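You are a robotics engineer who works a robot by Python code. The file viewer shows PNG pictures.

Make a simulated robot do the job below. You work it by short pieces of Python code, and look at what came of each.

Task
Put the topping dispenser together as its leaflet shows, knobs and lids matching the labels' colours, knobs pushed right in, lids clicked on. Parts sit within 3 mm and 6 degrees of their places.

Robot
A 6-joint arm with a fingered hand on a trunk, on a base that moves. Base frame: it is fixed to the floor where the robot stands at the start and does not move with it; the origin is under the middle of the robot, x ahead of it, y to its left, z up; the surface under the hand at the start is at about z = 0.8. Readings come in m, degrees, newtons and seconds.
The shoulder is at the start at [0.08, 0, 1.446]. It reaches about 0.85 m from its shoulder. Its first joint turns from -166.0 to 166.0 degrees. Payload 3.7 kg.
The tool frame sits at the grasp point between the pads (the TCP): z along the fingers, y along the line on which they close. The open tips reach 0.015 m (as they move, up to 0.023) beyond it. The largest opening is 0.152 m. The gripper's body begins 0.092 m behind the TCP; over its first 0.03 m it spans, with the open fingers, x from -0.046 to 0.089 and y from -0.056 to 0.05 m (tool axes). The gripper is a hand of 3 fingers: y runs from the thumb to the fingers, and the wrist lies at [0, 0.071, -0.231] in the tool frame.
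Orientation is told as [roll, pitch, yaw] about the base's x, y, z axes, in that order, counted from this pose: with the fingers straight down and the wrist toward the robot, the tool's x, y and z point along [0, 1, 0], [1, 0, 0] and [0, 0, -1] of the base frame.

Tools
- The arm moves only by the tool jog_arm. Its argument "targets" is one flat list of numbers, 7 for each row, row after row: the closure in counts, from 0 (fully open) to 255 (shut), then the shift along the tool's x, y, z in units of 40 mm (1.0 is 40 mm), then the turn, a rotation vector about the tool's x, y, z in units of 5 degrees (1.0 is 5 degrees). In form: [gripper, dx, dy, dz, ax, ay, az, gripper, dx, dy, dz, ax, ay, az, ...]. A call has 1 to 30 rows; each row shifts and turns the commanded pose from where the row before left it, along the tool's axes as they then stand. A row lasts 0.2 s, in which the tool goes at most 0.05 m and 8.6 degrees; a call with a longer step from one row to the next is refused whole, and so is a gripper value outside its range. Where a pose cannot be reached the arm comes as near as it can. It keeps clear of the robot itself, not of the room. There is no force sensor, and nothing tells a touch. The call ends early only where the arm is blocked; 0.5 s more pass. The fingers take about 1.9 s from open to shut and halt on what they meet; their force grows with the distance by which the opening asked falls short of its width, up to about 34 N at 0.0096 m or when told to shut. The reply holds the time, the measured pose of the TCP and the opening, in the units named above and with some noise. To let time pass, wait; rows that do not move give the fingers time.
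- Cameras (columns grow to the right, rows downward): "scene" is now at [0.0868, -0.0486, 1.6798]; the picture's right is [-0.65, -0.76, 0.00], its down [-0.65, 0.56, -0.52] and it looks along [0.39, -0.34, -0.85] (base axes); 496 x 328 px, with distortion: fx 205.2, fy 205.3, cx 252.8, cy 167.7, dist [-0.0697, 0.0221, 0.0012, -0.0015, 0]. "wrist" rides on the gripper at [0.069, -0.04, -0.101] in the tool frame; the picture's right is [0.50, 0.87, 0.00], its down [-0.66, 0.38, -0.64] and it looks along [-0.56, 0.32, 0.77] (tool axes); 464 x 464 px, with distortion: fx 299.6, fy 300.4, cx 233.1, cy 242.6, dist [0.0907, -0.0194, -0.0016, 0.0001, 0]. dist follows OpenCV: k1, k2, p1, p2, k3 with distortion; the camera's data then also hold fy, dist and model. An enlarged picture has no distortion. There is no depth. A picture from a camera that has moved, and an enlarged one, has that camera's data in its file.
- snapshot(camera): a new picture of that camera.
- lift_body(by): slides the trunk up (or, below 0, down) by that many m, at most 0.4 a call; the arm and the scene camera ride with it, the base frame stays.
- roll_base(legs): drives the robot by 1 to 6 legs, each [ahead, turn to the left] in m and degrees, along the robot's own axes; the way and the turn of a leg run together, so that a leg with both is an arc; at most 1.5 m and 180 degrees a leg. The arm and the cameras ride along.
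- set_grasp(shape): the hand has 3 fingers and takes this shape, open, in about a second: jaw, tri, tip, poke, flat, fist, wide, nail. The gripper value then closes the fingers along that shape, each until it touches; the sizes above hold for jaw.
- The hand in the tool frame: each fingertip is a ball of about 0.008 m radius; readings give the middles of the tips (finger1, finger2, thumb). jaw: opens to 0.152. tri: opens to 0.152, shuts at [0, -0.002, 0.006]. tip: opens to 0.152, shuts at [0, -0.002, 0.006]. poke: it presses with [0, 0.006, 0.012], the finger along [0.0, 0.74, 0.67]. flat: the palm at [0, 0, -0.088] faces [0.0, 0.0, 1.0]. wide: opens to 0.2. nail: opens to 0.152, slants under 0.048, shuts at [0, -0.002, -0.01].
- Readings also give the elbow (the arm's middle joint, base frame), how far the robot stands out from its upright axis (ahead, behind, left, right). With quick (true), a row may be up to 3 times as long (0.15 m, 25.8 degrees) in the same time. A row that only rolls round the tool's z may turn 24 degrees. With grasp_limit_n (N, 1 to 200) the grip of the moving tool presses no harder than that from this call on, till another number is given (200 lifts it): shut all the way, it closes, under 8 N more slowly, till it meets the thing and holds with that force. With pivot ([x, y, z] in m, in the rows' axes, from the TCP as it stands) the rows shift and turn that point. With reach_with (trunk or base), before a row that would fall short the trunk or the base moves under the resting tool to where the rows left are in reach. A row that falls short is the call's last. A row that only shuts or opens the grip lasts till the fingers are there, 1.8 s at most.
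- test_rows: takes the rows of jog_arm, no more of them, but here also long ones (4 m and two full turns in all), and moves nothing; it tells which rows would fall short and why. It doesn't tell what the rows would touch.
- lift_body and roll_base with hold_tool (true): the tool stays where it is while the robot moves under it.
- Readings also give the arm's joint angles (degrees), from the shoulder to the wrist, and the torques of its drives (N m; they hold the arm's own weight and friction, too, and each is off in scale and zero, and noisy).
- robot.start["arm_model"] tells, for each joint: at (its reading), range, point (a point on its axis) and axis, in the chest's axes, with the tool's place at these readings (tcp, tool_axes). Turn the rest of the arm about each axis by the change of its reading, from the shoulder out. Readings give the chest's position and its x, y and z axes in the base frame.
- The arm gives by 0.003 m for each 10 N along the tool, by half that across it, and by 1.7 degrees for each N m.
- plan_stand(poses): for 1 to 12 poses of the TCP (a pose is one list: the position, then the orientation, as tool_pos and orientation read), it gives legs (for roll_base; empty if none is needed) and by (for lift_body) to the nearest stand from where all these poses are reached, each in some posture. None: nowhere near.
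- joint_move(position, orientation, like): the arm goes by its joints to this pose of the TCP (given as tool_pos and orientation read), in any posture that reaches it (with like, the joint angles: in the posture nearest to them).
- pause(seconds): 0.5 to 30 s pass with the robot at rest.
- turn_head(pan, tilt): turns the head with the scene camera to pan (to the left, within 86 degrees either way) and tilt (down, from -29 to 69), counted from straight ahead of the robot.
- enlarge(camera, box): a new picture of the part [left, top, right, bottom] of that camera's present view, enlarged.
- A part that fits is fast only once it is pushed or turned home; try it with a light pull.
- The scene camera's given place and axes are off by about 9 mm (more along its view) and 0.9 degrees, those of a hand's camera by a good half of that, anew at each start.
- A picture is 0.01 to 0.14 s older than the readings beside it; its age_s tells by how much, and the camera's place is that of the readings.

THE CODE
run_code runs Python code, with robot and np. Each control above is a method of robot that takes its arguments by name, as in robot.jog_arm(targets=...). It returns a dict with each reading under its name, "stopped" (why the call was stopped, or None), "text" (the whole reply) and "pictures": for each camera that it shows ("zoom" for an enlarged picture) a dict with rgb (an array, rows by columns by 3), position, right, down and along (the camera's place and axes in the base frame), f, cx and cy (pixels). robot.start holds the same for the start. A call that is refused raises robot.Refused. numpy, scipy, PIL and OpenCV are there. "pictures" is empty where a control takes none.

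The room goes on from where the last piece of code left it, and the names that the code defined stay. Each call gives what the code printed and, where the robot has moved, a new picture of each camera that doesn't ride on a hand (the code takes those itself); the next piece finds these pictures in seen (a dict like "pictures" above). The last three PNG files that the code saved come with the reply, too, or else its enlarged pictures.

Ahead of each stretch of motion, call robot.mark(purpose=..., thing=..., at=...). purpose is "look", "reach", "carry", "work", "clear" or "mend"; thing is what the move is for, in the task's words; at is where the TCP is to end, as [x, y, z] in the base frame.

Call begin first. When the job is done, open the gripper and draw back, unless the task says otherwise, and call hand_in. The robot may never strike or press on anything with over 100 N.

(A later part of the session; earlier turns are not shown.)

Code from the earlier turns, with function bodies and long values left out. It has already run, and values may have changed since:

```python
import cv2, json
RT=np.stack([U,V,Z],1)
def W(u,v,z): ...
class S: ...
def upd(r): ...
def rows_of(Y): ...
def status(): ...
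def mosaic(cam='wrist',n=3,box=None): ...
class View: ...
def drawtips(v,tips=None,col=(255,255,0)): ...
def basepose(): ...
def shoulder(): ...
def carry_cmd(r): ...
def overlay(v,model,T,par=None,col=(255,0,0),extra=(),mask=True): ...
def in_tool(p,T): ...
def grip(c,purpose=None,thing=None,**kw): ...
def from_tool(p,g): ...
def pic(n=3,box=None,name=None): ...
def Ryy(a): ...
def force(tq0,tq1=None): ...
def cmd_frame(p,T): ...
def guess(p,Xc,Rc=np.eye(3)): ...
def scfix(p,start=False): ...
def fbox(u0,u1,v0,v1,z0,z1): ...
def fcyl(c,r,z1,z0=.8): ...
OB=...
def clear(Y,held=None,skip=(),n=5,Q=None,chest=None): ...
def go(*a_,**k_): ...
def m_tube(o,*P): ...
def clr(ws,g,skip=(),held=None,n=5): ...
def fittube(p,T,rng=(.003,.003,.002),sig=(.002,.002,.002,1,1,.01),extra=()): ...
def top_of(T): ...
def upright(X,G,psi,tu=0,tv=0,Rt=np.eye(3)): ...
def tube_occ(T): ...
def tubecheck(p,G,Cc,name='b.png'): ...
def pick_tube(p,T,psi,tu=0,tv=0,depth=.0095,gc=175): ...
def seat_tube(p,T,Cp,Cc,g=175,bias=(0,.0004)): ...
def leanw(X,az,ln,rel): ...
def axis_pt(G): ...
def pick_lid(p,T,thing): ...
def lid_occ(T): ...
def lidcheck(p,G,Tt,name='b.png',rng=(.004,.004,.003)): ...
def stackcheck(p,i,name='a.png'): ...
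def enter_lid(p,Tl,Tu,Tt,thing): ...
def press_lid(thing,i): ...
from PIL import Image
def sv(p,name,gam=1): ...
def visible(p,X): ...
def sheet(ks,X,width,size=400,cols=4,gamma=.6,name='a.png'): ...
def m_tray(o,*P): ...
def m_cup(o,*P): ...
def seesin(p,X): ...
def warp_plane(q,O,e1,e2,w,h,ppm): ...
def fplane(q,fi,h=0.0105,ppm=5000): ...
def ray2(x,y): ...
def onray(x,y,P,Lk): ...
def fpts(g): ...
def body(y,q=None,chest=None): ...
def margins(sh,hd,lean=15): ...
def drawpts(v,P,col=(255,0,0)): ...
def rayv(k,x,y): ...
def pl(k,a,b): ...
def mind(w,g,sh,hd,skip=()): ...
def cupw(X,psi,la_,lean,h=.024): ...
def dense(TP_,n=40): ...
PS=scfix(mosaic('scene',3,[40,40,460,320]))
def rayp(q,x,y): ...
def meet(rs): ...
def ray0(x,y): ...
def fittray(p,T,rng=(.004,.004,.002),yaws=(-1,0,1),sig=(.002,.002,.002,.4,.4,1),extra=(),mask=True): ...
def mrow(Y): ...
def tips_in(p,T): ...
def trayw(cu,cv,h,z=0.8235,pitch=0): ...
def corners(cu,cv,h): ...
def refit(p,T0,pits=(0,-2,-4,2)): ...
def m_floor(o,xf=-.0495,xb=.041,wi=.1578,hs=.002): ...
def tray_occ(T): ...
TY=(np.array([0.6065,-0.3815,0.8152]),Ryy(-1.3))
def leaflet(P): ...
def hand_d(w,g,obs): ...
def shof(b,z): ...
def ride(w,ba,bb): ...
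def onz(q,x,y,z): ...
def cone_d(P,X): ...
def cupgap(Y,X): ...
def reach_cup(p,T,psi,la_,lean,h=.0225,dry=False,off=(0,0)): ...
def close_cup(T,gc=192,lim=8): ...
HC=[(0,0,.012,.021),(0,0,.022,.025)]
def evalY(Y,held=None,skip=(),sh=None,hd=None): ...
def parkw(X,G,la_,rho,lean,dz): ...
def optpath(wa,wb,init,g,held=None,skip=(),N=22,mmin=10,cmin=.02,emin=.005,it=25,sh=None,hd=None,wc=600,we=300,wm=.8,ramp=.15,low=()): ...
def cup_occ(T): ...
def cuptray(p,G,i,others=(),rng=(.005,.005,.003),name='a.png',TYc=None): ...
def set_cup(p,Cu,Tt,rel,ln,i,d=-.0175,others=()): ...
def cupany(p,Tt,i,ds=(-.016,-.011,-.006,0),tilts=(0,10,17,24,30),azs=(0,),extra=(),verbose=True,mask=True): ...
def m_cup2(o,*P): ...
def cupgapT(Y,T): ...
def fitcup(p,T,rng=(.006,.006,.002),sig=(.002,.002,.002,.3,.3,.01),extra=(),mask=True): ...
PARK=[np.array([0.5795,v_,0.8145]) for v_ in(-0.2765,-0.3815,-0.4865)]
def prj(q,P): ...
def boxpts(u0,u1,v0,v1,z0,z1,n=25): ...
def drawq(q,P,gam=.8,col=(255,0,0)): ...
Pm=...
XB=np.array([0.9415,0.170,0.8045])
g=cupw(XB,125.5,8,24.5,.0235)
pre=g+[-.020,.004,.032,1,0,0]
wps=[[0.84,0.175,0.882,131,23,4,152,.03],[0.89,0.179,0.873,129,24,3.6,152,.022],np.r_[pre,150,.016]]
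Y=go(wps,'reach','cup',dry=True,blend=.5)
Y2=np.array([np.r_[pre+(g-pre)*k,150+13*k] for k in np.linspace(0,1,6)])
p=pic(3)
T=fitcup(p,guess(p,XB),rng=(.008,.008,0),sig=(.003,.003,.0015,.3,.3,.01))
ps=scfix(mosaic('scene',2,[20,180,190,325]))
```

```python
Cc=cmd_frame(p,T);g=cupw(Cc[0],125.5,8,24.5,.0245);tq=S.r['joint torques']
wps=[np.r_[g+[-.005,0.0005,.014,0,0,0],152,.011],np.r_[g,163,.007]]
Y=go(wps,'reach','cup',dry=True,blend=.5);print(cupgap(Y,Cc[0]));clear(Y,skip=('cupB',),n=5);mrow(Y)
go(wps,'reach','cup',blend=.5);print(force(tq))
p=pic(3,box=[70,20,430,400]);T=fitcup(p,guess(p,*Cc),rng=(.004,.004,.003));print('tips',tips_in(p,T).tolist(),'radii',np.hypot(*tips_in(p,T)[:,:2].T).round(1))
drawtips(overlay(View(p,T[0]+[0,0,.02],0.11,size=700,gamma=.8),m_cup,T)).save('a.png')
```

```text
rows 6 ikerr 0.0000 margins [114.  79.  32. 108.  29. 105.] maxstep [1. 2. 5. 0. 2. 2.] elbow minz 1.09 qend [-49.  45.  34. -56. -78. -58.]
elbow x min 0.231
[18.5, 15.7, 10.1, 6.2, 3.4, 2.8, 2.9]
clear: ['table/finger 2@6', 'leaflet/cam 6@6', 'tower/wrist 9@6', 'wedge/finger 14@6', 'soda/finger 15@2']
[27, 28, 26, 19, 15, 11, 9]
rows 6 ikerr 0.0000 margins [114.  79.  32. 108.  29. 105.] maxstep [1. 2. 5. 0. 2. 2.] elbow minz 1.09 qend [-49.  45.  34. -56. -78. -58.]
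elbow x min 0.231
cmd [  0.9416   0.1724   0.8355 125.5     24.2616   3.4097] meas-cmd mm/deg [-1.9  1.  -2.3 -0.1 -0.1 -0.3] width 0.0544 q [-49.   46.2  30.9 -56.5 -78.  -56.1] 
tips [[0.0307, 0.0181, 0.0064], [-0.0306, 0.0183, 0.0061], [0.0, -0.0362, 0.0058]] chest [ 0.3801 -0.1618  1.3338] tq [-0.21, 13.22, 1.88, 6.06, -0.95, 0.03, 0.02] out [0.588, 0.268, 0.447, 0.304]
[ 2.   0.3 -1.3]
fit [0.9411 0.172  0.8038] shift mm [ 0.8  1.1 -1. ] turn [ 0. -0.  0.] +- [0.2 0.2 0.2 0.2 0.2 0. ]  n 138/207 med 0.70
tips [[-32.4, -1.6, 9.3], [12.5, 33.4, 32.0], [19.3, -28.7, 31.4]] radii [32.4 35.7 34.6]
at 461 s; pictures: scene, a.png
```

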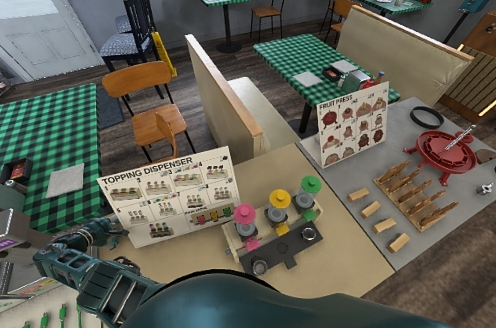

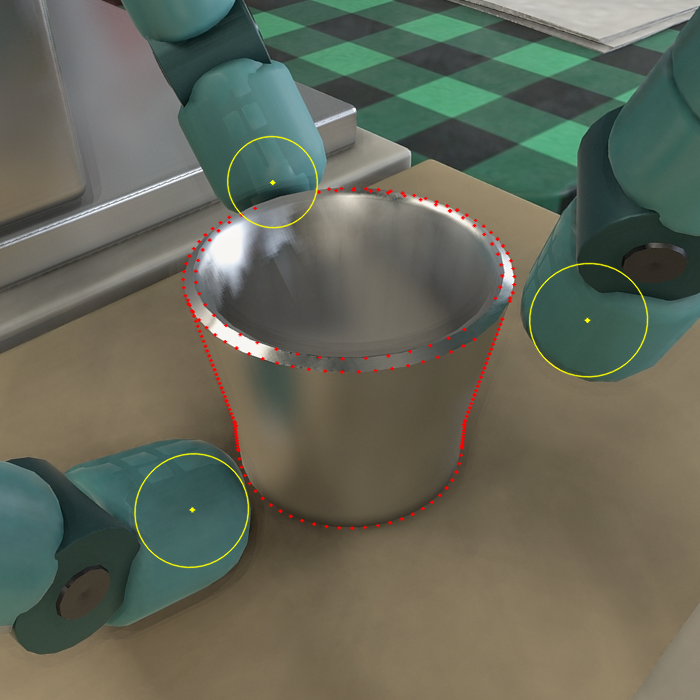

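```python
p,T,GC=close_cup(T,gc=193)
OB.pop('cupB',None);w=S.w.copy()
wps=[np.r_[w+[-.006,0,.012,0,0,0],193,.008],np.r_[w+[-.04,.006,.032,3,0,0],193,.02],[0.83,0.175,0.885,130,23,4,193,.035],[0.75,0.12,0.895,128,23,4,193]]
Y=go(wps,'carry','cup',dry=True,blend=.5);clear(Y,held=(GC,HC),skip=('table',),n=6);mrow(Y)
```

```text
cmd [  0.9416   0.1724   0.8355 125.5     24.2616   3.4097] meas-cmd mm/deg [-2.   1.  -2.5  0.1 -0.2 -0.3] width 0.0445 q [-49.   46.2  30.9 -56.5 -78.  -56.1] 
tips [[0.0252, 0.0137, 0.0049], [-0.0266, 0.0143, 0.0061], [-0.0002, -0.0288, 0.0062]] chest [ 0.3803 -0.1617  1.3338] tq [0.47, 14.39, 2.0, 6.13, -1.12, 0.05, 0.07] out [0.585, 0.268, 0.447, 0.304]
fit [0.94   0.1729 0.8042] shift mm [ 1.2  0.5 -0.7] turn [-0.3 -1.1  0. ] +- [0.3 0.2 0.2 0.3 0.3 0. ]  n 114/156 med 0.28
tips [[-25.2, -3.0, 13.5], [13.4, 27.0, 30.6], [17.2, -23.4, 28.7]] lean [-1.1  0.6] [0.94   0.1729 0.8042]
rows 10 ikerr 0.0000 margins [ 99.  79.  34. 104.   4.  90.] maxstep [ 3.  5. 10.  1.  5.  4.] elbow minz 1.01 qend [ -65.   13.  103.  -60. -111.  -82.]
elbow x min 0.127
clear: ['leaflet/cam 6@0', 'tower/wrist 9@0', 'soda/finger 16@4', 'leaflet/palm 17@0', 'wedge/finger 18@0', 'leaflet/finger 19@5']
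[9, 11, 17, 27, 27, 23, 18, 14, 9, 5, 3]
at 462 s; pictures: scene, b.png
```

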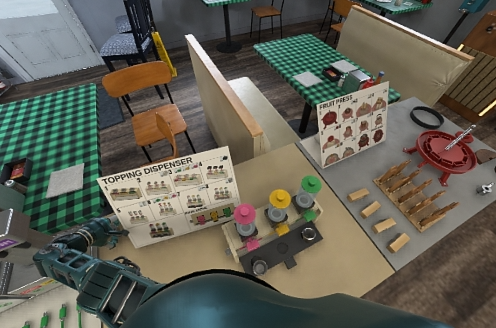

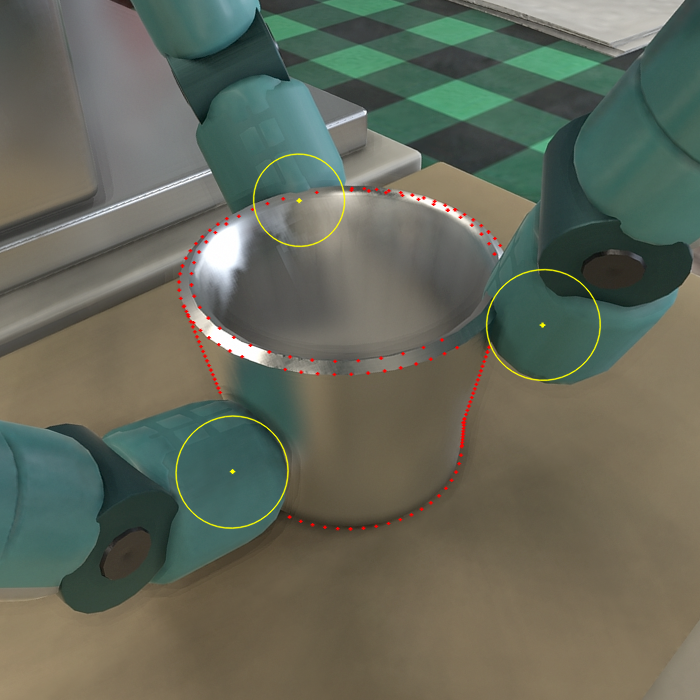

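```python
wps=[np.r_[w+[-.006,0,.011,0,0,0],193,.008],np.r_[w+[-.04,.005,.016,2,0,0],193,.02],[0.82,0.170,0.850,130,23.5,4,193,.03]]
Y=go(wps,'carry','cup',dry=True,blend=.5);clear(Y,held=(GC,HC),skip=('table',),n=4);mrow(Y)
go(wps,'carry','cup',blend=.5)
p=pic(2,box=[70,20,430,400]);T=fitcup(p,from_tool(p,GC),rng=(.003,.003,.003),sig=(.002,.002,.002,3,3,.01));print('tips',tips_in(p,T).tolist(),'lean',np.degrees(T[1][:2,2]).round(1))
overlay(View(p,T[0]+[0,0,.02],0.11,size=500,gamma=.8),m_cup,T).save('a.png')
if abs(in_tool(p,T)[0]-GC[0]).max()<.004:
    GC=in_tool(p,T)
    robot.mark(purpose='carry',thing='cup',at=[float(x) for x in W(*(S.w[:3]+[-.21,0,.065]))])
    r=robot.lift_body(by=0.065);print(r['stopped']);carry_cmd(r)
    r=robot.roll_base(legs=[[-0.21,0]]);print(r['stopped']);carry_cmd(r);status();print(basepose(),shoulder());S.stand='E2'
    e=parkw(PARK[1]+[-.002,0,0],GC,-6,117.5,24,.014);wb=e+[-.02,0.012,.03,0,0,0]
    wps=[[0.575,0.03,0.915,126,22,3,193],[0.555,-0.13,0.915,120,22,0,193],[0.545,-0.28,0.912,114,22,-2,193],np.r_[wb,193,.025],np.r_[e,193,.012]]
    Y=go(wps,'carry','cup',dry=True,blend=.6);clear(Y,held=(GC,HC),skip=('table','tray'),n=7);mrow(Y)
    print(robot.test_rows(targets=[float(x) for x in np.ravel(rows_of(Y))])['text'][:300])
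```

```text
rows 8 ikerr 0.0000 margins [104.  80.  34. 108.  18. 100.] maxstep [2. 4. 7. 0. 3. 3.] elbow minz 1.04 qend [-60.  24.  76. -56. -97. -72.]
elbow x min 0.166
clear: ['leaflet/cam 6@0', 'tower/wrist 9@0', 'leaflet/finger 15@5', 'soda/finger 16@4']
[9, 11, 16, 25, 28, 25, 22, 19, 18]
rows 8 ikerr 0.0000 margins [104.  80.  34. 108.  18. 100.] maxstep [2. 4. 7. 0. 3. 3.] elbow minz 1.04 qend [-60.  24.  76. -56. -97. -72.]
elbow x min 0.166
cmd [  0.82   0.17   0.85 130.    23.5    4.  ] meas-cmd mm/deg [-3.7  2.5 -1.2  0.1 -0.5 -0.3] width 0.0443 q [-60.4  24.5  75.  -55.6 -97.4 -72. ] 
tips [[0.0252, 0.0137, 0.0049], [-0.0266, 0.0143, 0.0061], [-0.0002, -0.0288, 0.0062]] chest [ 0.3803 -0.1617  1.3338] tq [0.58, 11.05, 1.19, 5.71, -0.99, 0.39, -0.01] out [0.466, 0.268, 0.439, 0.304]
fit [0.8162 0.1713 0.8191] shift mm [ 0.1  0.2 -0.1] turn [ 0.4 -0.6  0. ] +- [0.4 0.3 0.3 0.4 0.4 0. ]  n 126/152 med 0.44
tips [[-25.8, -3.6, 14.1], [13.0, 26.5, 30.7], [16.9, -23.9, 29.0]] lean [-0.9  1.5]
None
None
cmd [  0.6103   0.1745   0.9142 130.2764  23.4655   4.1146] meas-cmd mm/deg [-3.7  3.7 -0.7 -0.  -0.4 -0.1] width 0.0443 q [-60.3  24.4  75.3 -55.7 -97.3 -71.9] 
tips [[0.0252, 0.0137, 0.0049], [-0.0266, 0.0143, 0.0061], [-0.0002, -0.0288, 0.0062]] chest [ 0.1723 -0.1593  1.3981] tq [0.44, 10.26, 1.18, 6.0, -1.08, 0.41, 0.11] out [0.467, 0.268, 0.439, 0.304]
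[ 0.1723 -0.1593 -0.8416] [ 0.2523 -0.1605  1.3981]
rows 20 ikerr 0.0000 margins [105.  47.  20. 108.  15.  37.] maxstep [11.  6.  9.  6.  6.  8.] elbow minz 1.06 qend [  34.   -7.  105.  -18.  -47. -133.]
elbow x min 0.002
clear: ['handle/held 3@20', 'handle/finger 14@20', 'p0/held 20@13', 'p2/finger 31@20', 'k1/finger 34@20', 'k1/palm 36@20', 'k0/finger 39@18']
[18, 17, 15, 15, 15, 16, 18, 21, 23, 21, 19, 19, 20, 21, 24, 27, 31, 34, 37, 38, 39]
every row is in reach
fingertips at the last pose, as now bent (base frame): [[0.411, -0.521, 0.843], [0.46, -0.515, 0.86], [0.437, -0.561, 0.859]]
at 468 s; pictures: scene, a.png
```

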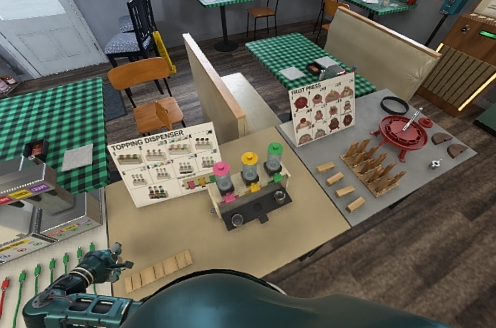

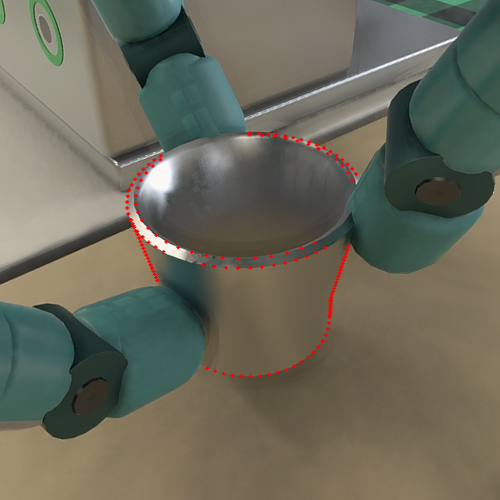

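```python
import inspect
print(np.round(S.w,4), S.__dict__.keys())
print(np.round(np.array(wps,dtype=float),4) if all(len(x)==len(wps[0]) for x in wps) else wps)
print(np.round(e,4))
print(PARK)
```

```text
[  0.6103   0.1745   0.9142 130.2764  23.4655   4.1146] dict_keys(['__module__', '__firstlineno__', '__static_attributes__', '__dict__', '__weakref__', '__doc__', 'w', 'g', 'r', 'q', 'chest', 'p', 'R', 'tips', 'stand', 'wide'])
[[0.575, 0.03, 0.915, 126, 22, 3, 193], [0.555, -0.13, 0.915, 120, 22, 0, 193], [0.545, -0.28, 0.912, 114, 22, -2, 193], array([  0.556 ,  -0.3699,   0.8882, 111.4595,  22.5484,  -2.1888, 193.    ,   0.025 ]), array([  0.576 ,  -0.3819,   0.8582, 111.4595,  22.5484,  -2.1888, 193.    ,   0.012 ])]
[  0.576   -0.3819   0.8582 111.4595  22.5484  -2.1888]
[array([ 0.5795, -0.2765,  0.8145]), array([ 0.5795, -0.3815,  0.8145]), array([ 0.5795, -0.4865,  0.8145])]
at 468 s; pictures: none, as the robot has not moved
```

```python
r=go(wps,'carry','cup',blend=.6)
p=pic(3);Cu,Tt,rel,ln=cuptray(p,GC,1)
print(Tt[0],TY[0])
```

```text
rows 20 ikerr 0.0000 margins [105.  47.  20. 108.  15.  37.] maxstep [11.  6.  9.  6.  6.  8.] elbow minz 1.06 qend [  34.   -7.  105.  -18.  -47. -133.]
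elbow x min 0.002
cmd [  0.576   -0.3819   0.8582 111.4595  22.5484  -2.1888] meas-cmd mm/deg [-2.8  2.1  2.4  0.2 -0.1 -0.1] width 0.0449 q [  33.6   -7.3  106.1  -17.9  -47.9 -132.8] 
tips [[0.024, 0.0138, 0.005], [-0.0261, 0.015, 0.0049], [-0.0002, -0.0288, 0.0062]] chest [ 0.1718 -0.1594  1.3981] tq [0.48, 3.57, 1.61, 6.73, -0.48, 1.36, 0.1] out [0.443, 0.268, 0.304, 0.304]
fit [ 0.5724 -0.3815  0.8302] shift mm [-0.3 -1.   1.1] turn [ 0.4 -0.4  0. ] +- [0.4 0.2 0.3 0.3 0.4 0. ]  n 104/159 med 0.46
fit [ 0.6047 -0.3829  0.8157] shift mm [ 0.2  0.2 -0.5] turn [-0.2 -0.1 -0.1] +- [0.1 0.1 0.2 0.1 0.1 0.1]  n 330/459 med 0.29
cup foot - recess (mm) [-32.    1.2  15.3] lean [ 1.1 -0.6]
[ 0.6047 -0.3829  0.8157] [ 0.6065 -0.3815  0.8152]
at 472 s; pictures: scene, a.png
```

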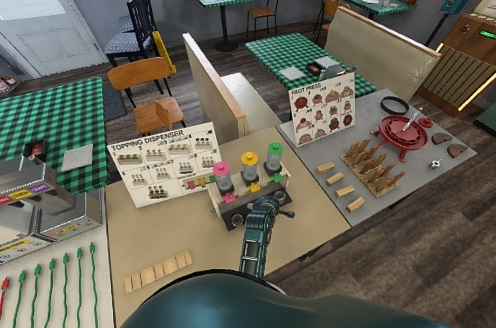

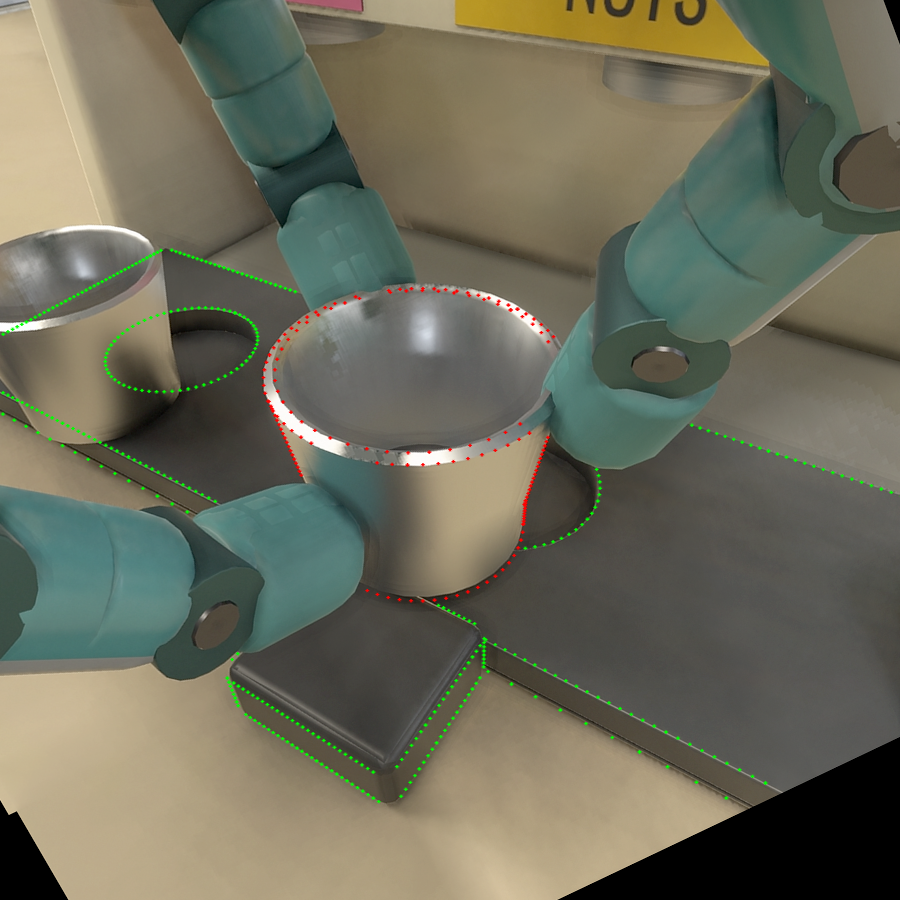

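```python
for d in (-.020,-.018,-.016):
    dv=Tt[1]@(np.array([d,0,0])-rel)
    w=S.w+np.r_[dv[:2],dv[2]-.001,0,0,0]
    meas=np.r_[-.0028,.0021,.0024,0,0,0]
    print(d,np.round(w,4))
    for g in (193,170,145):
        print(g,hand_d(w+meas,g,OB))
print(list(OB.keys()) if isinstance(OB,dict) else [o[0] for o in OB])
```

```text
-0.02 [  0.5883  -0.3833   0.8422 111.4595  22.5484  -2.1888]
193 (np.float64(0.0007810933671803591), 'handle', 'finger')
170 (np.float64(-0.0018625527105916515), 'handle', 'finger')
145 (np.float64(-0.004736081055996204), 'handle', 'finger')
-0.018 [  0.5903  -0.3833   0.8422 111.4595  22.5484  -2.1888]
193 (np.float64(0.0008240293976149518), 'handle', 'finger')
170 (np.float64(-0.0018196166801570587), 'handle', 'finger')
145 (np.float64(-0.004693145025561611), 'handle', 'finger')
-0.016 [  0.5923  -0.3833   0.8422 111.4595  22.5484  -2.1888]
193 (np.float64(0.0009216200603702242), 'handle', 'finger')
170 (np.float64(-0.001776680649722466), 'handle', 'finger')
145 (np.float64(-0.004650208995127018), 'handle', 'finger')
['table', 'top', 'wallL', 'wallR', 'back', 'leaflet', 'soda', 'tower', 'h0', 'h1', 'h2', 'k0', 'k1', 'k2', 'leaf2', 'c1', 'c0', 'c2', 't2', 't1', 't0', 'rack', 'n0', 'n1', 'n2', 'wedge', 'col', 'nozzle', 'tray', 'handle', 'p2', 'p0']
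at 472 s; pictures: none, as the robot has not moved
```

```python
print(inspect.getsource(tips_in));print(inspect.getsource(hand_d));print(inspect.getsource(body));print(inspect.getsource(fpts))
print(OB['handle'],OB['tray'])
print(tips_in(p,Tt))
print(tips_in(p,Cu))
for g in (193,185,178,170,160,145):
    print(g,np.round(np.array(fpts(g)),4).tolist())
```

```text
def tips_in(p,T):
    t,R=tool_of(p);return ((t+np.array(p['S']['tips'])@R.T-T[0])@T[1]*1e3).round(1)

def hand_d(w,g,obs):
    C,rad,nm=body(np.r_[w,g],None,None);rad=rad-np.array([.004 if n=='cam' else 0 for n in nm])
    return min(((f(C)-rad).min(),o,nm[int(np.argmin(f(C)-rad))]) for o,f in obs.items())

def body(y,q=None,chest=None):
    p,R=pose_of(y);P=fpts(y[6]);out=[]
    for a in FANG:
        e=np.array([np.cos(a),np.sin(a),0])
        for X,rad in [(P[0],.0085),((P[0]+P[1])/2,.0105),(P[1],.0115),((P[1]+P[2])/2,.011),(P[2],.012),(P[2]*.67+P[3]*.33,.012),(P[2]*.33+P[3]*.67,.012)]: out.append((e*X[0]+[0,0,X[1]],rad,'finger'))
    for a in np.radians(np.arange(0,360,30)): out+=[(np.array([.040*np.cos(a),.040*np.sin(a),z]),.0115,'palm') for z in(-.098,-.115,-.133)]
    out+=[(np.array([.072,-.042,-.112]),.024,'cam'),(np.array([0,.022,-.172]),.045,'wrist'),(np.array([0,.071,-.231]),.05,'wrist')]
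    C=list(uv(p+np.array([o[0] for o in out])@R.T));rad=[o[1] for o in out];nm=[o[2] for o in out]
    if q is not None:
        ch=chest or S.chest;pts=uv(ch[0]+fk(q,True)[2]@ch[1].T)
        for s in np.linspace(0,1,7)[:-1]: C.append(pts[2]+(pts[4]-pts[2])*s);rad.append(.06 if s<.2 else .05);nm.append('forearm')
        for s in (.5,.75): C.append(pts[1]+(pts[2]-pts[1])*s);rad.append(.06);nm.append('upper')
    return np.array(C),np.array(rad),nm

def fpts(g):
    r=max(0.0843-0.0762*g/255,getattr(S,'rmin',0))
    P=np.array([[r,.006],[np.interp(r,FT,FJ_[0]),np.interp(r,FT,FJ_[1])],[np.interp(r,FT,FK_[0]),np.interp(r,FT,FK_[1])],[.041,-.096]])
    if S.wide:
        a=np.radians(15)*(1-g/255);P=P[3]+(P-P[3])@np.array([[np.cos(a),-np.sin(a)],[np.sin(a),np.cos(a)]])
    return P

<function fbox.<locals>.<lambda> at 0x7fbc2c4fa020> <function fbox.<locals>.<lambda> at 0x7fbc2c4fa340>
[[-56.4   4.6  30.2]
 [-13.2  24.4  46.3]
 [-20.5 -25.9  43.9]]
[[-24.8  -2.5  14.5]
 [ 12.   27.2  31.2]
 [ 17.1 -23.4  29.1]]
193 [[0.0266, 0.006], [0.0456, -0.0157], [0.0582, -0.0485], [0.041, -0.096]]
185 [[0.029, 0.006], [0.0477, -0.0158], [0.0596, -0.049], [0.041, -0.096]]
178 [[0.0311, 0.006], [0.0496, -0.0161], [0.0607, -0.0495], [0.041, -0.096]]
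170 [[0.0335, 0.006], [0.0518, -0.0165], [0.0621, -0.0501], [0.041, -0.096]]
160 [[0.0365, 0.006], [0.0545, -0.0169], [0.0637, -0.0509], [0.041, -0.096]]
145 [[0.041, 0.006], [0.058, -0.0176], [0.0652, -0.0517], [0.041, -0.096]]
at 472 s; pictures: none, as the robot has not moved
```

```python
dv=Tt[1]@(np.array([-.018,0,0])-rel);w=S.w.copy();tq=S.r['joint torques'];G=in_tool(p,Cu)
go([np.r_[w+np.r_[dv[:2],dv[2]+.008,0,0,0],S.g,.008],np.r_[w+np.r_[dv[:2],dv[2]+.0005,0,0,0],S.g,.004]],'carry','cup',blend=.4);print(force(tq))
p=pic(3);Cu,Tt,rel,ln=cuptray(p,G,1)
print(tips_in(p,Tt))
```

```text
rows 5 ikerr 0.0000 margins [131.  60.  43. 144.  68.  40.] maxstep [1. 1. 2. 1. 1. 1.] elbow minz 1.06 qend [  32.   -5.  100.  -20.  -45. -129.]
elbow x min 0.075
cmd [  0.5903  -0.3833   0.8437 111.4595  22.5484  -2.1888] meas-cmd mm/deg [-4.5  1.7  1.   0.1 -0.1 -0.1] width 0.0444 q [  32.4   -5.3  100.9  -20.2  -45.2 -129.7] 
tips [[0.0253, 0.0137, 0.005], [-0.0261, 0.015, 0.0049], [-0.0002, -0.0288, 0.0062]] chest [ 0.1695 -0.16    1.3982] tq [0.17, 3.81, 1.58, 6.52, -0.57, 0.99, 0.06] out [0.456, 0.268, 0.304, 0.304]
[ 0.6 -0.3  0.1]
fit [ 0.5857 -0.383   0.8161] shift mm [ 0.2 -0.5  0.4] turn [-0.6 -1.  -0. ] +- [0.3 0.2 0.2 0.3 0.3 0. ]  n 108/151 med 0.36
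fit [ 0.6049 -0.3822  0.8158] shift mm [ 0.2  0.7 -0.7] turn [-0.2 -0.1 -0.2] +- [0.1 0.1 0.1 0.1 0.1 0.1]  n 294/449 med 0.44
cup foot - recess (mm) [-19.3  -0.9   0.6] lean [0. 0.]
[[-45.1   2.3  14.4]
 [ -0.9  22.7  30.9]
 [ -8.1 -27.6  28.5]]
at 476 s; pictures: scene, a.png
```

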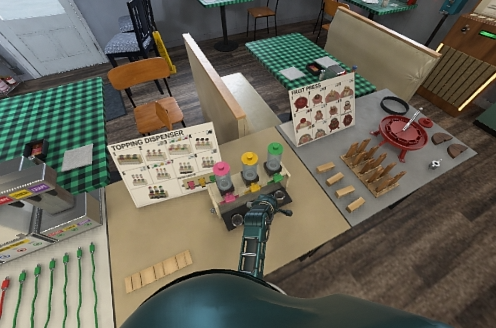

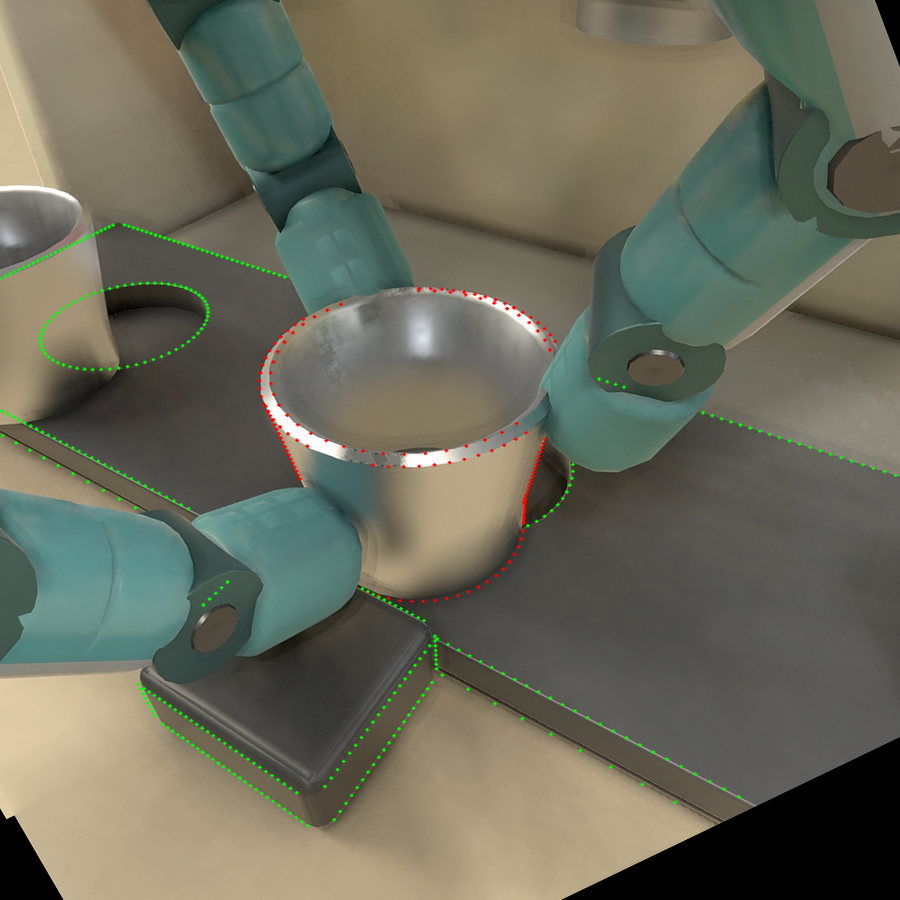

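```python
w=S.w.copy();off=np.r_[-.0045,.0017,.001,0,0,0]
Ttil=(Tt[0]+Tt[1]@[-.0175,-.0009,-.008+.019*np.sin(np.radians(20))],Tt[1]@Ryy(20))
ex=[np.r_[w+[0,0,.001,0,0,0],172,.004],np.r_[w+[-.001,0,.007,0,0,0],145,.008],np.r_[w+[-.010,0,.030,-3,-2,0],135,.02],np.r_[w+[-.04,0,.055,-14,-7,0],120,.03]]
Y=go(ex,'clear','cup',dry=True,blend=.4)
Ym=np.array(Y)+np.r_[off,0]
print(np.round(Y,4))
print('upright',cupgapT(Ym,Cu));print('tilted',cupgapT(Ym,Ttil))
clear(Ym,skip=('c0','c1','c2'),n=8)
```

```text
rows 6 ikerr 0.0000 margins [132.  61.  33. 138.  43.  42.] maxstep [ 0.  0.  4.  3. 10.  3.] elbow minz 1.06 qend [  31.   -3.  114.  -26.  -72. -124.]
elbow x min 0.087
[[  0.5903  -0.3833   0.8437 111.4595  22.5484  -2.1888 193.    ]
 [  0.5903  -0.3833   0.8444 111.4595  22.5484  -2.1888 179.6007]
 [  0.5897  -0.3833   0.8483 111.4592  22.5482  -2.1888 155.804 ]
 [  0.5857  -0.3833   0.86   110.245   21.7388  -2.1888 140.9518]
 [  0.5765  -0.3833   0.8764 107.0721  19.9361  -2.1888 133.2778]
 [  0.5599  -0.3833   0.8907 100.9782  17.1478  -2.1888 124.7983]
 [  0.5503  -0.3833   0.8987  97.4595  15.5484  -2.1888 120.    ]]
upright [-6.2, -2.4, 4.4, 10.6, 20.7, 35.5, 43.0]
tilted [-8.2, -6.2, 1.9, 11.1, 24.5, 36.4, 43.0]
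clear: ['handle/finger 0@1', 'tray/finger 5@0', 'table/finger 15@1', 'p2/finger 20@2', 'k1/palm 25@0', 'k1/finger 26@5', 'top/finger 27@3', 'k0/finger 29@3']
at 476 s; pictures: none, as the robot has not moved
```

```python
Xc=Ttil[0]
OB['p1']=fcyl(Xc[0]+.006,Xc[1],.029,.80,.858) if False else OB.get('p1',None)
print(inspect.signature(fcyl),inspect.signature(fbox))
OB.pop('p1',None)
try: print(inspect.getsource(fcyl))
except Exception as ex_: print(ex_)
ex=[np.r_[w+[-.001,0,.007,0,0,0],150,.005],np.r_[w+[-.010,0,.030,-3,-2,0],135,.02],np.r_[w+[-.05,0,.055,-16,-8,0],100,.035],[.46,-.382,.892,74,5,0,30,.035],[.405,-.382,.865,60,-2,0,0,.025]]
g0=S.g;S.g=176
Y=go(ex,'clear','cup',dry=True,blend=.5);S.g=g0
Ym=np.array(Y)+np.r_[off,0]
print(np.round(Y,4))
print('upright',cupgapT(Ym,Cu));print('tilted',cupgapT(Ym,Ttil))
clear(Ym,skip=('c0','c1','c2'),n=8);mrow(Y)
print(robot.test_rows(targets=[float(x) for x in np.ravel(rows_of(Y))])['text'])
```

```text
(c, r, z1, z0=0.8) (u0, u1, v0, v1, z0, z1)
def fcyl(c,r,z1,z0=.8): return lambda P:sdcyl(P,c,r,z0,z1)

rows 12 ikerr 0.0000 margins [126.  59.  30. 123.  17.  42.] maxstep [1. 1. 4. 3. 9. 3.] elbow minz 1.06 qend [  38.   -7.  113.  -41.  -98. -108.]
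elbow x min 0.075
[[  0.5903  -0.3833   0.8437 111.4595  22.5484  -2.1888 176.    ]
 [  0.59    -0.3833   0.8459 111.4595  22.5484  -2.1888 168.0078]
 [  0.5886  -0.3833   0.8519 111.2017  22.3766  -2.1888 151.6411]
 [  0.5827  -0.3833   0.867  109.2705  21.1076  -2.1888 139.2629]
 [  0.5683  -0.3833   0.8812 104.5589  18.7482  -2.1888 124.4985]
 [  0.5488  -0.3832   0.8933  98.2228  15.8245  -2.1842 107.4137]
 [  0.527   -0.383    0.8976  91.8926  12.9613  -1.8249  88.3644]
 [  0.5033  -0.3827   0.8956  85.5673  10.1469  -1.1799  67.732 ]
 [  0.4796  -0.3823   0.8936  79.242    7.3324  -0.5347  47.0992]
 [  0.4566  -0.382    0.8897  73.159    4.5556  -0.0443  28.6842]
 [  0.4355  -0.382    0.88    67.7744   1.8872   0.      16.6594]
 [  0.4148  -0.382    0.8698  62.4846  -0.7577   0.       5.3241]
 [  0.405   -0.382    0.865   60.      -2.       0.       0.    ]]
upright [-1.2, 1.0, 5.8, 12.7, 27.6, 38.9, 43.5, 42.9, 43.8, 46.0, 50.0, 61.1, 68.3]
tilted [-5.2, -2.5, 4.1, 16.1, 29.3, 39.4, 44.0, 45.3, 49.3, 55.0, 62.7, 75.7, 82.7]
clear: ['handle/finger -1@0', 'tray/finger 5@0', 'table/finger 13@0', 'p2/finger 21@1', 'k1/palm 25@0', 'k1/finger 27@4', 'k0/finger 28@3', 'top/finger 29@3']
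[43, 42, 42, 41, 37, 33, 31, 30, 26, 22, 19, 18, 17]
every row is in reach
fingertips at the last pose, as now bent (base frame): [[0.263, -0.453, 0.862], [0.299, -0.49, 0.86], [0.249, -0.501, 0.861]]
at 476 s; pictures: scene
```

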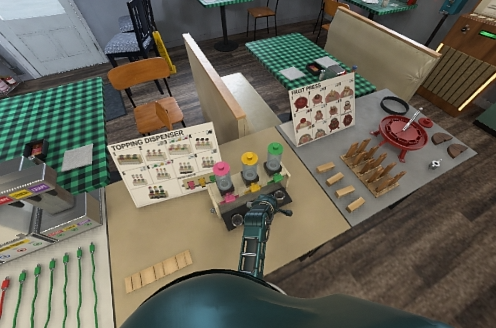

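```python
grip(178,'clear','cup')
p=pic(3);sv(p,'b.png',.7)
Cu1=fitcup(p,guess(p,*Cu),rng=(.004,.004,.002),sig=(.003,.003,.003,8,8,.01))
print(tips_in(p,Cu1), np.degrees((Tt[1].T@Cu1[1])[:2,2]).round(1))
```

```text
cmd [  0.5903  -0.3833   0.8437 111.4595  22.5484  -2.1888] meas-cmd mm/deg [-4.2  2.2 -0.   0.2 -0.2 -0.1] width 0.0465 q [  32.4   -5.3  100.8  -20.2  -45.2 -129.7] 
tips [[0.026, 0.015, 0.0068], [-0.0286, 0.0165, 0.0062], [-0.0003, -0.0306, 0.0061]] chest [ 0.1697 -0.1604  1.3981] tq [0.08, 4.62, 1.5, 6.34, -0.41, 1.28, 0.09] out [0.456, 0.268, 0.304, 0.304]
b.png (1255, 1269, 3) wrist [ 0.499 -0.443  0.922]
fit [ 0.587  -0.3828  0.8141] shift mm [ 2.7  1.2 -1. ] turn [ 1. -2.  0.] +- [0.4 0.2 0.3 0.4 0.4 0. ]  n 96/171 med 0.58
[[-27.5  -3.5  14.1]
 [ 13.1  29.2  30.4]
 [ 17.6 -25.5  29.9]] [-1.7 -0.8]
at 477 s; pictures: scene, b.png
```

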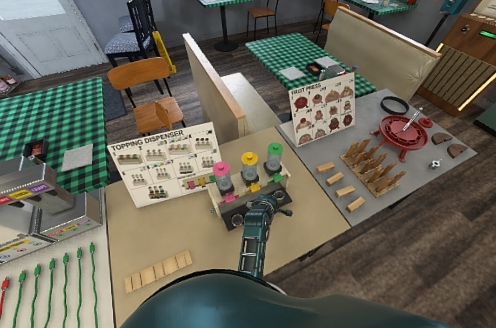

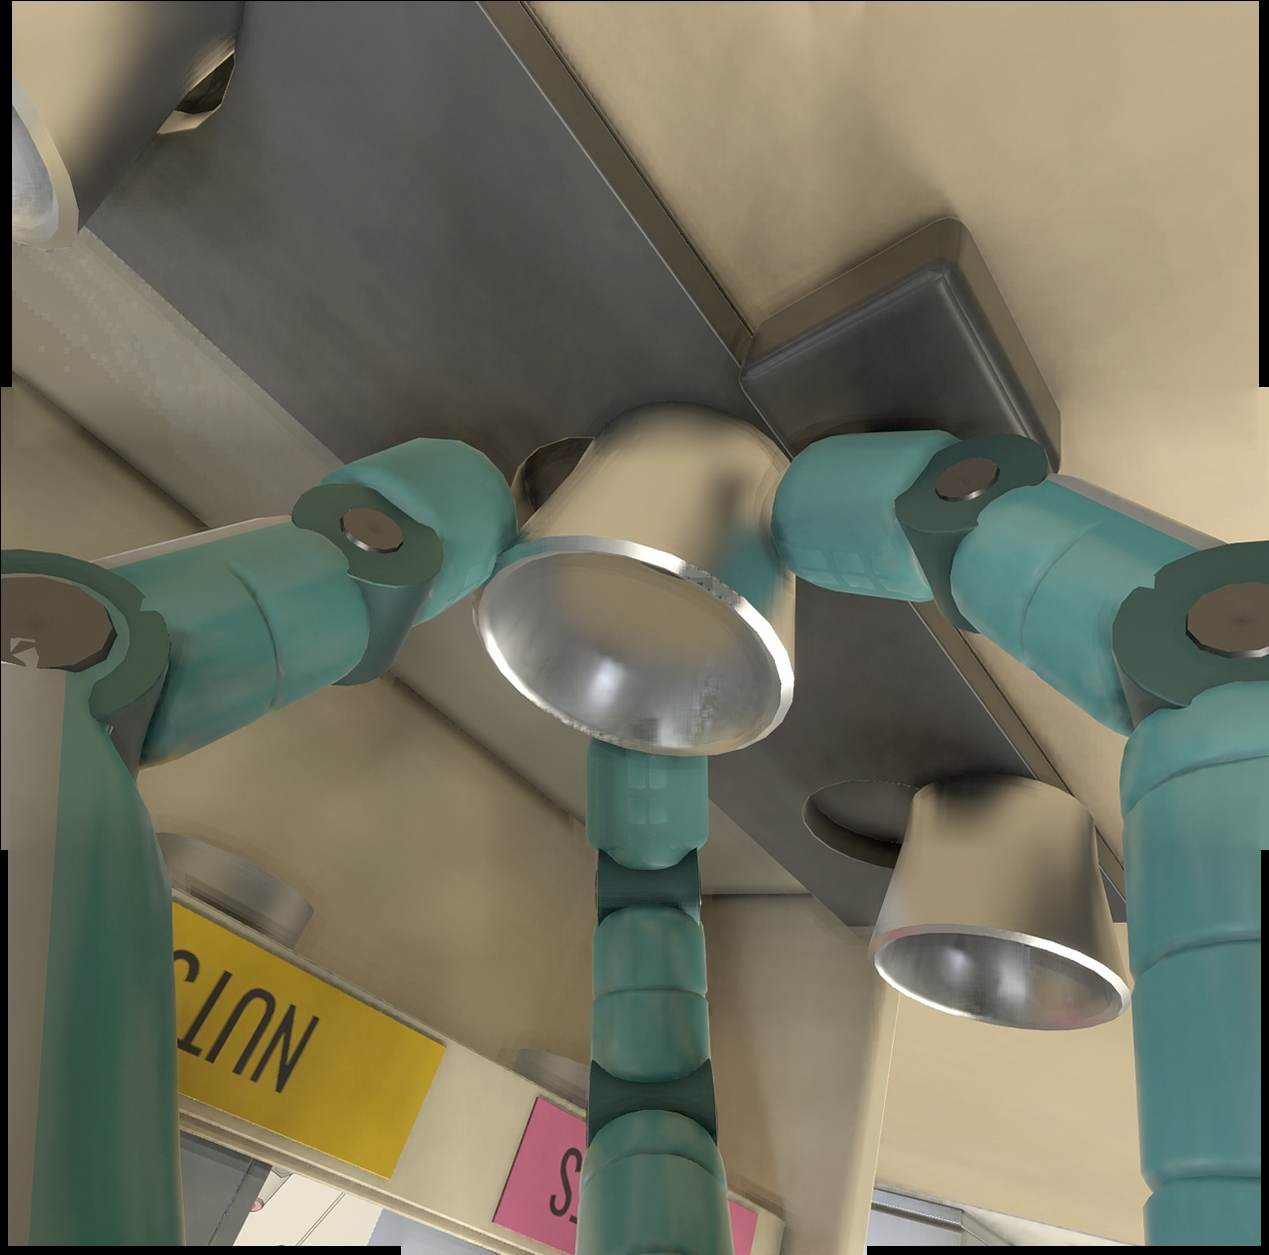

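```python
w=S.w.copy()
ex=[np.r_[w+[0,0,.002,0,0,0],160,.001],np.r_[w+[-.001,0,.008,0,0,0],145,.004],np.r_[w+[-.010,0,.030,-3,-2,0],135,.015],np.r_[w+[-.05,0,.055,-16,-8,0],100,.035],[.46,-.382,.892,74,5,0,30,.035],[.405,-.382,.865,60,-2,0,0,.025]]
r=go(ex,'clear','cup',blend=.5)
robot.mark(purpose='reach',thing='tray',at=[float(x) for x in W(.41,-.382,.823)])
r=robot.set_grasp(shape='wide');S.wide=True;S.g=0;upd(r);status();print(r['text'])
p=pic(3);sv(p,'b.png',.7)
```

```text
rows 14 ikerr 0.0000 margins [126.  59.  29. 123.  17.  42.] maxstep [ 1.  1.  4.  3. 10.  3.] elbow minz 1.06 qend [  38.   -7.  113.  -41.  -98. -108.]
elbow x min 0.075
cmd [ 0.405 -0.382  0.865 60.    -2.     0.   ] meas-cmd mm/deg [-3.3  4.2  1.  -0.1 -0.4  0. ] width 0.1363 q [  37.6   -7.8  113.7  -41.6  -98.1 -108.3] 
tips [[0.0708, 0.0402, 0.0066], [-0.0701, 0.0399, 0.0059], [0.0004, -0.0793, 0.0069]] chest [ 0.1714 -0.1603  1.3975] tq [-0.48, 2.43, 1.44, 5.94, -0.86, 0.29, 0.15] out [0.338, 0.268, 0.304, 0.304]
cmd [ 0.405 -0.382  0.865 60.    -2.     0.   ] meas-cmd mm/deg [-3.   4.4  1.2  0.  -0.5 -0.1] width 0.1977 q [  37.6   -7.7  113.7  -41.6  -98.1 -108.3] 
tips [[0.0949, 0.0543, -0.0076], [-0.094, 0.0541, -0.0081], [-0.0003, -0.1093, -0.0102]] chest [ 0.1712 -0.1601  1.3975] tq [0.23, 2.75, 1.62, 5.84, -0.8, 0.44, -0.02] out [0.353, 0.268, 0.304, 0.322]
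clock: 481.5
tool_pos: [0.2718, -0.4799, 0.8662]
orientation: [2.1, 1.3, 42.8]
gripper_width: 0.1977
shape: wide
fingertips: [[0.0949, 0.0543, -0.0076], [-0.094, 0.0541, -0.0081], [-0.0003, -0.1093, -0.0102]]
joint angles: [37.6, -7.7, 0.0, 113.7, -41.6, -98.1, -108.3]
joint torques: [0.23, 2.75, 1.62, 5.84, -0.8, 0.44, -0.02]
elbow: [0.185, -0.2187, 1.0572]
trunk travel left (down, up): [-0.758, 0.082]
robot x, y, heading: [0.1153, -0.2052, -18.0]
stands out: [0.353, 0.268, 0.304, 0.322]
chest position: [0.116, -0.2037, 1.3975]
chest axes: [[0.9505, -0.3108, 0.0], [0.3108, 0.9505, 0.0], [0.0, 0.0, 1.0]]
head pan, tilt: [-25.1, 54.9]
b.png (1255, 1269, 3) wrist [ 0.326 -0.378  0.968]
at 481 s; pictures: scene, b.png
```

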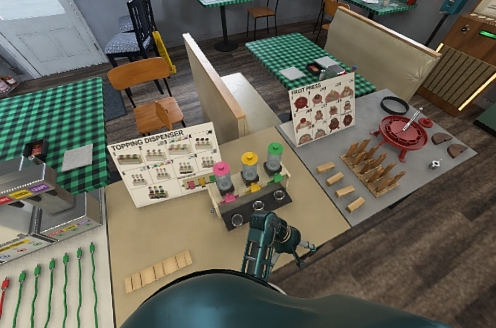

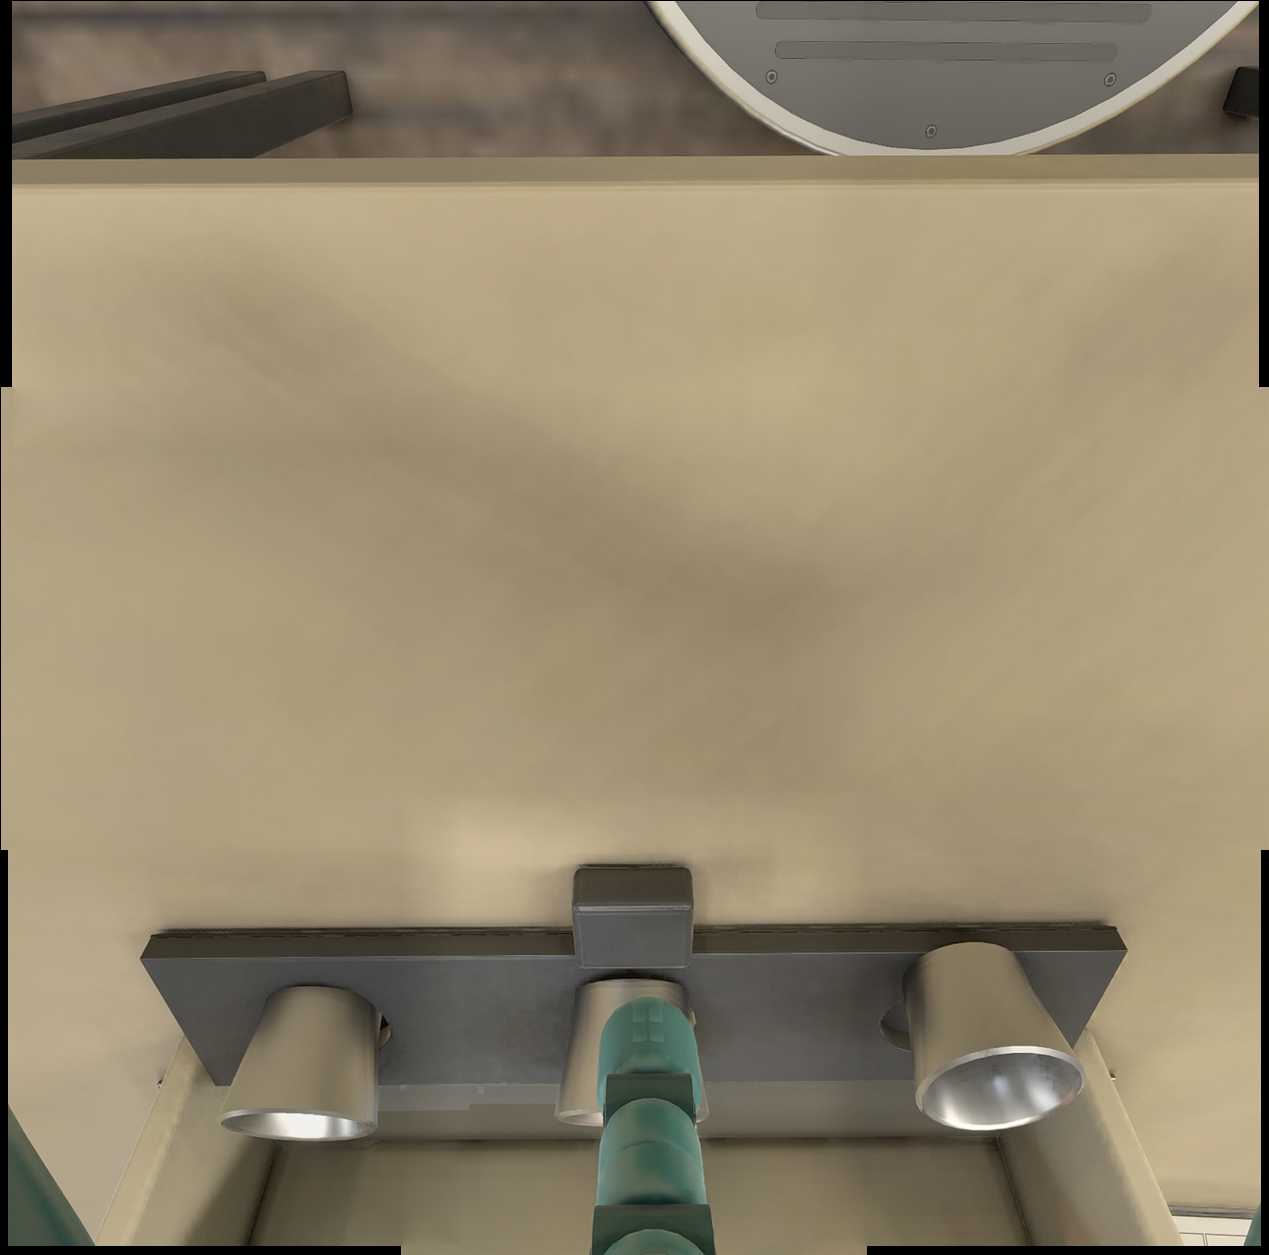

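```python
TY=Tt
T0=guess(p,*TY)
cups0=[(TY[0]+TY[1]@[-.027,.105,0],TY[1]),(TY[0]+TY[1]@[-.0175,0,-.0015],TY[1]@Ryy(20)),(TY[0]+TY[1]@[-.0175,-.105,-.0015],TY[1]@Ryy(20))]
exq=[o for c in cups0 for o in cup_occ((c[0]+T0[0]-TY[0],c[1]))]
Tt=fittray(p,T0,rng=(.008,.008,.004),yaws=(0,),sig=(.003,.003,.003,.5,.5,1),extra=exq)
print(tips_in(p,Tt))
print(cmd_frame(p,Tt)[0], np.degrees(np.arctan2(Tt[1][1,0],Tt[1][0,0])))
overlay(View(p,Tt[0],0.42,size=1200,gamma=.7),m_tray,Tt,col=(0,255,0),extra=exq).save('a.png')
```

```text
fit [ 0.6074 -0.3816  0.8134] shift mm [ 0.5 -0.5  0.1] turn [ 0.4 -1.1  0.4] +- [0.2 0.1 0.1 0.1 0.1 0.1]  n 382/465 med 0.26
[[-258.7   98.4   68.1]
 [ -96.     3.2   56.4]
 [-258.6  -90.9   70.4]]
[ 0.6118 -0.385   0.8168] 0.13725100635760615
at 481 s; pictures: a.png
```

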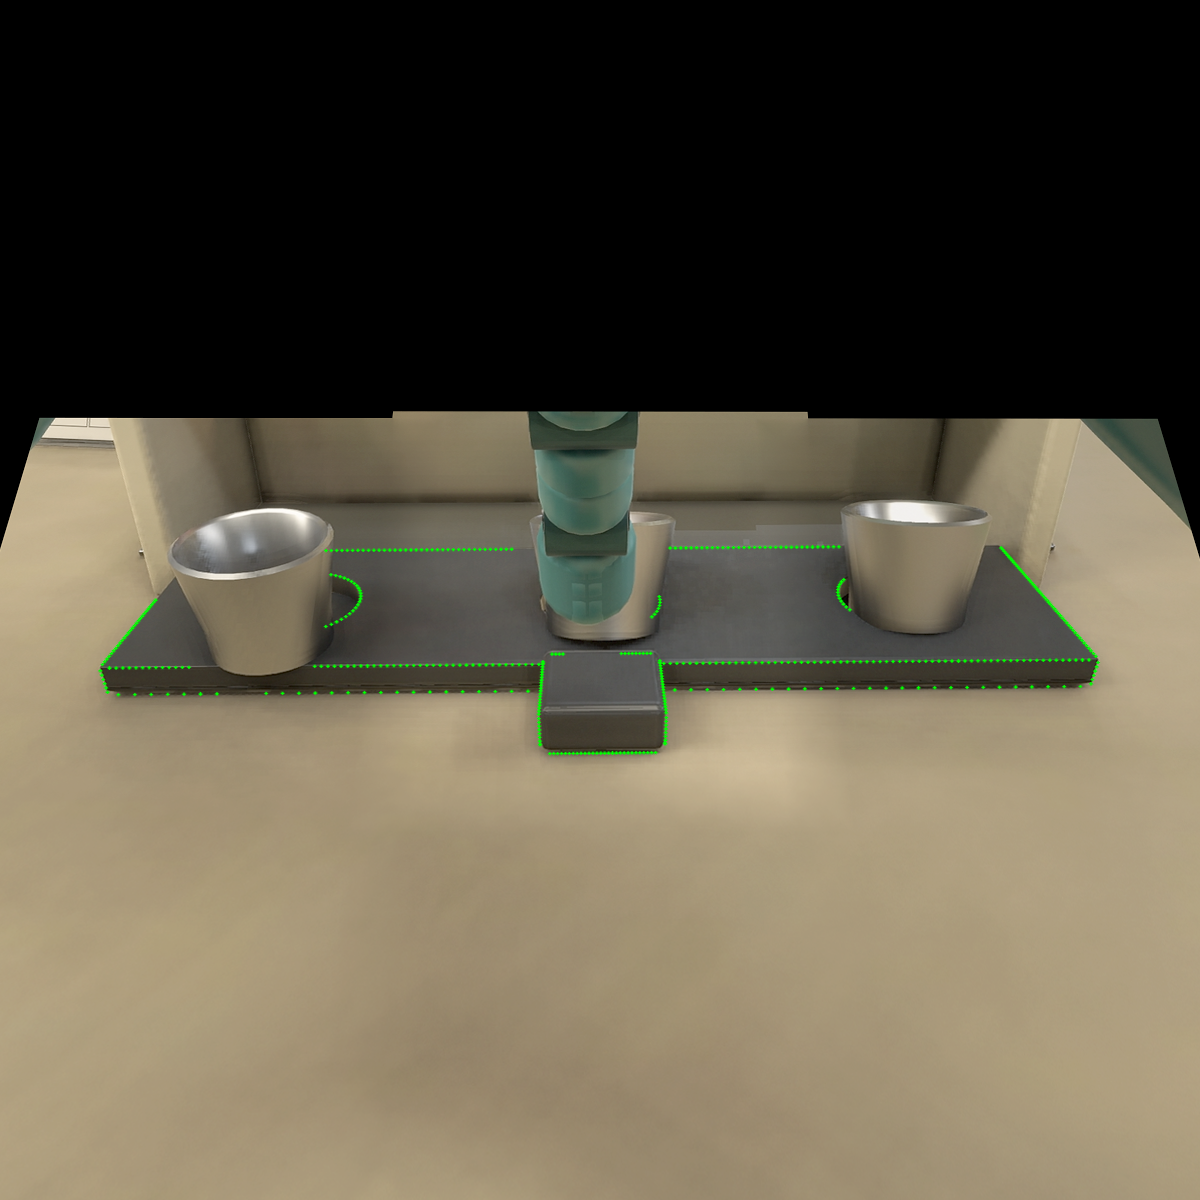

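```python
tp=tips_in(p,Tt)[1]/1e3
dv=Tt[1]@(np.array([-.086,0,.003])-tp);print(dv)
w=S.w.copy();e=w+np.r_[dv,0,0,0]
wp=[np.r_[w+np.r_[dv*[.6,.9,.7],0,0,0],0,.018],np.r_[e,0,.008]]
Y=go(wp,'reach','tray',dry=True,blend=.4);clear(np.array(Y)+np.r_[-.003,.004,.001,0,0,0,0],skip=('c0','c1','c2'),n=5)
Yp=np.array([np.r_[e+[du,0,0,0,0,0],0] for du in np.linspace(0,.085,6)]);mrow(Yp);clear(Yp+np.r_[-.003,.004,.001,0,0,0,0],skip=('c0','c1','c2','tray','handle','p0','p2'),n=5)
print(robot.test_rows(targets=[float(x) for x in np.ravel(rows_of(np.vstack([Y,Yp[1:]])))])['text'])
```

```text
[ 0.0115 -0.0033 -0.0531]
rows 5 ikerr 0.0000 margins [126.  59.  36. 123.  19.  65.] maxstep [0. 0. 4. 0. 3. 3.] elbow minz 1.05 qend [  37.   -6.  100.  -41.  -90. -100.]
elbow x min 0.074
clear: ['handle/finger 3@5', 'table/finger 4@5', 'tray/finger 35@5', 'p0/finger 86@5', 'p2/finger 91@5']
[25, 23, 22, 21, 21, 20]
clear: ['table/finger 4@0', 'top/finger 61@5', 'k1/finger 63@5', 't0/wrist 65@5', 'k1/wrist 66@5']
every row is in reach
fingertips at the last pose, as now bent (base frame): [[0.337, -0.407, 0.823], [0.465, -0.545, 0.817], [0.282, -0.587, 0.826]]
at 481 s; pictures: scene
```

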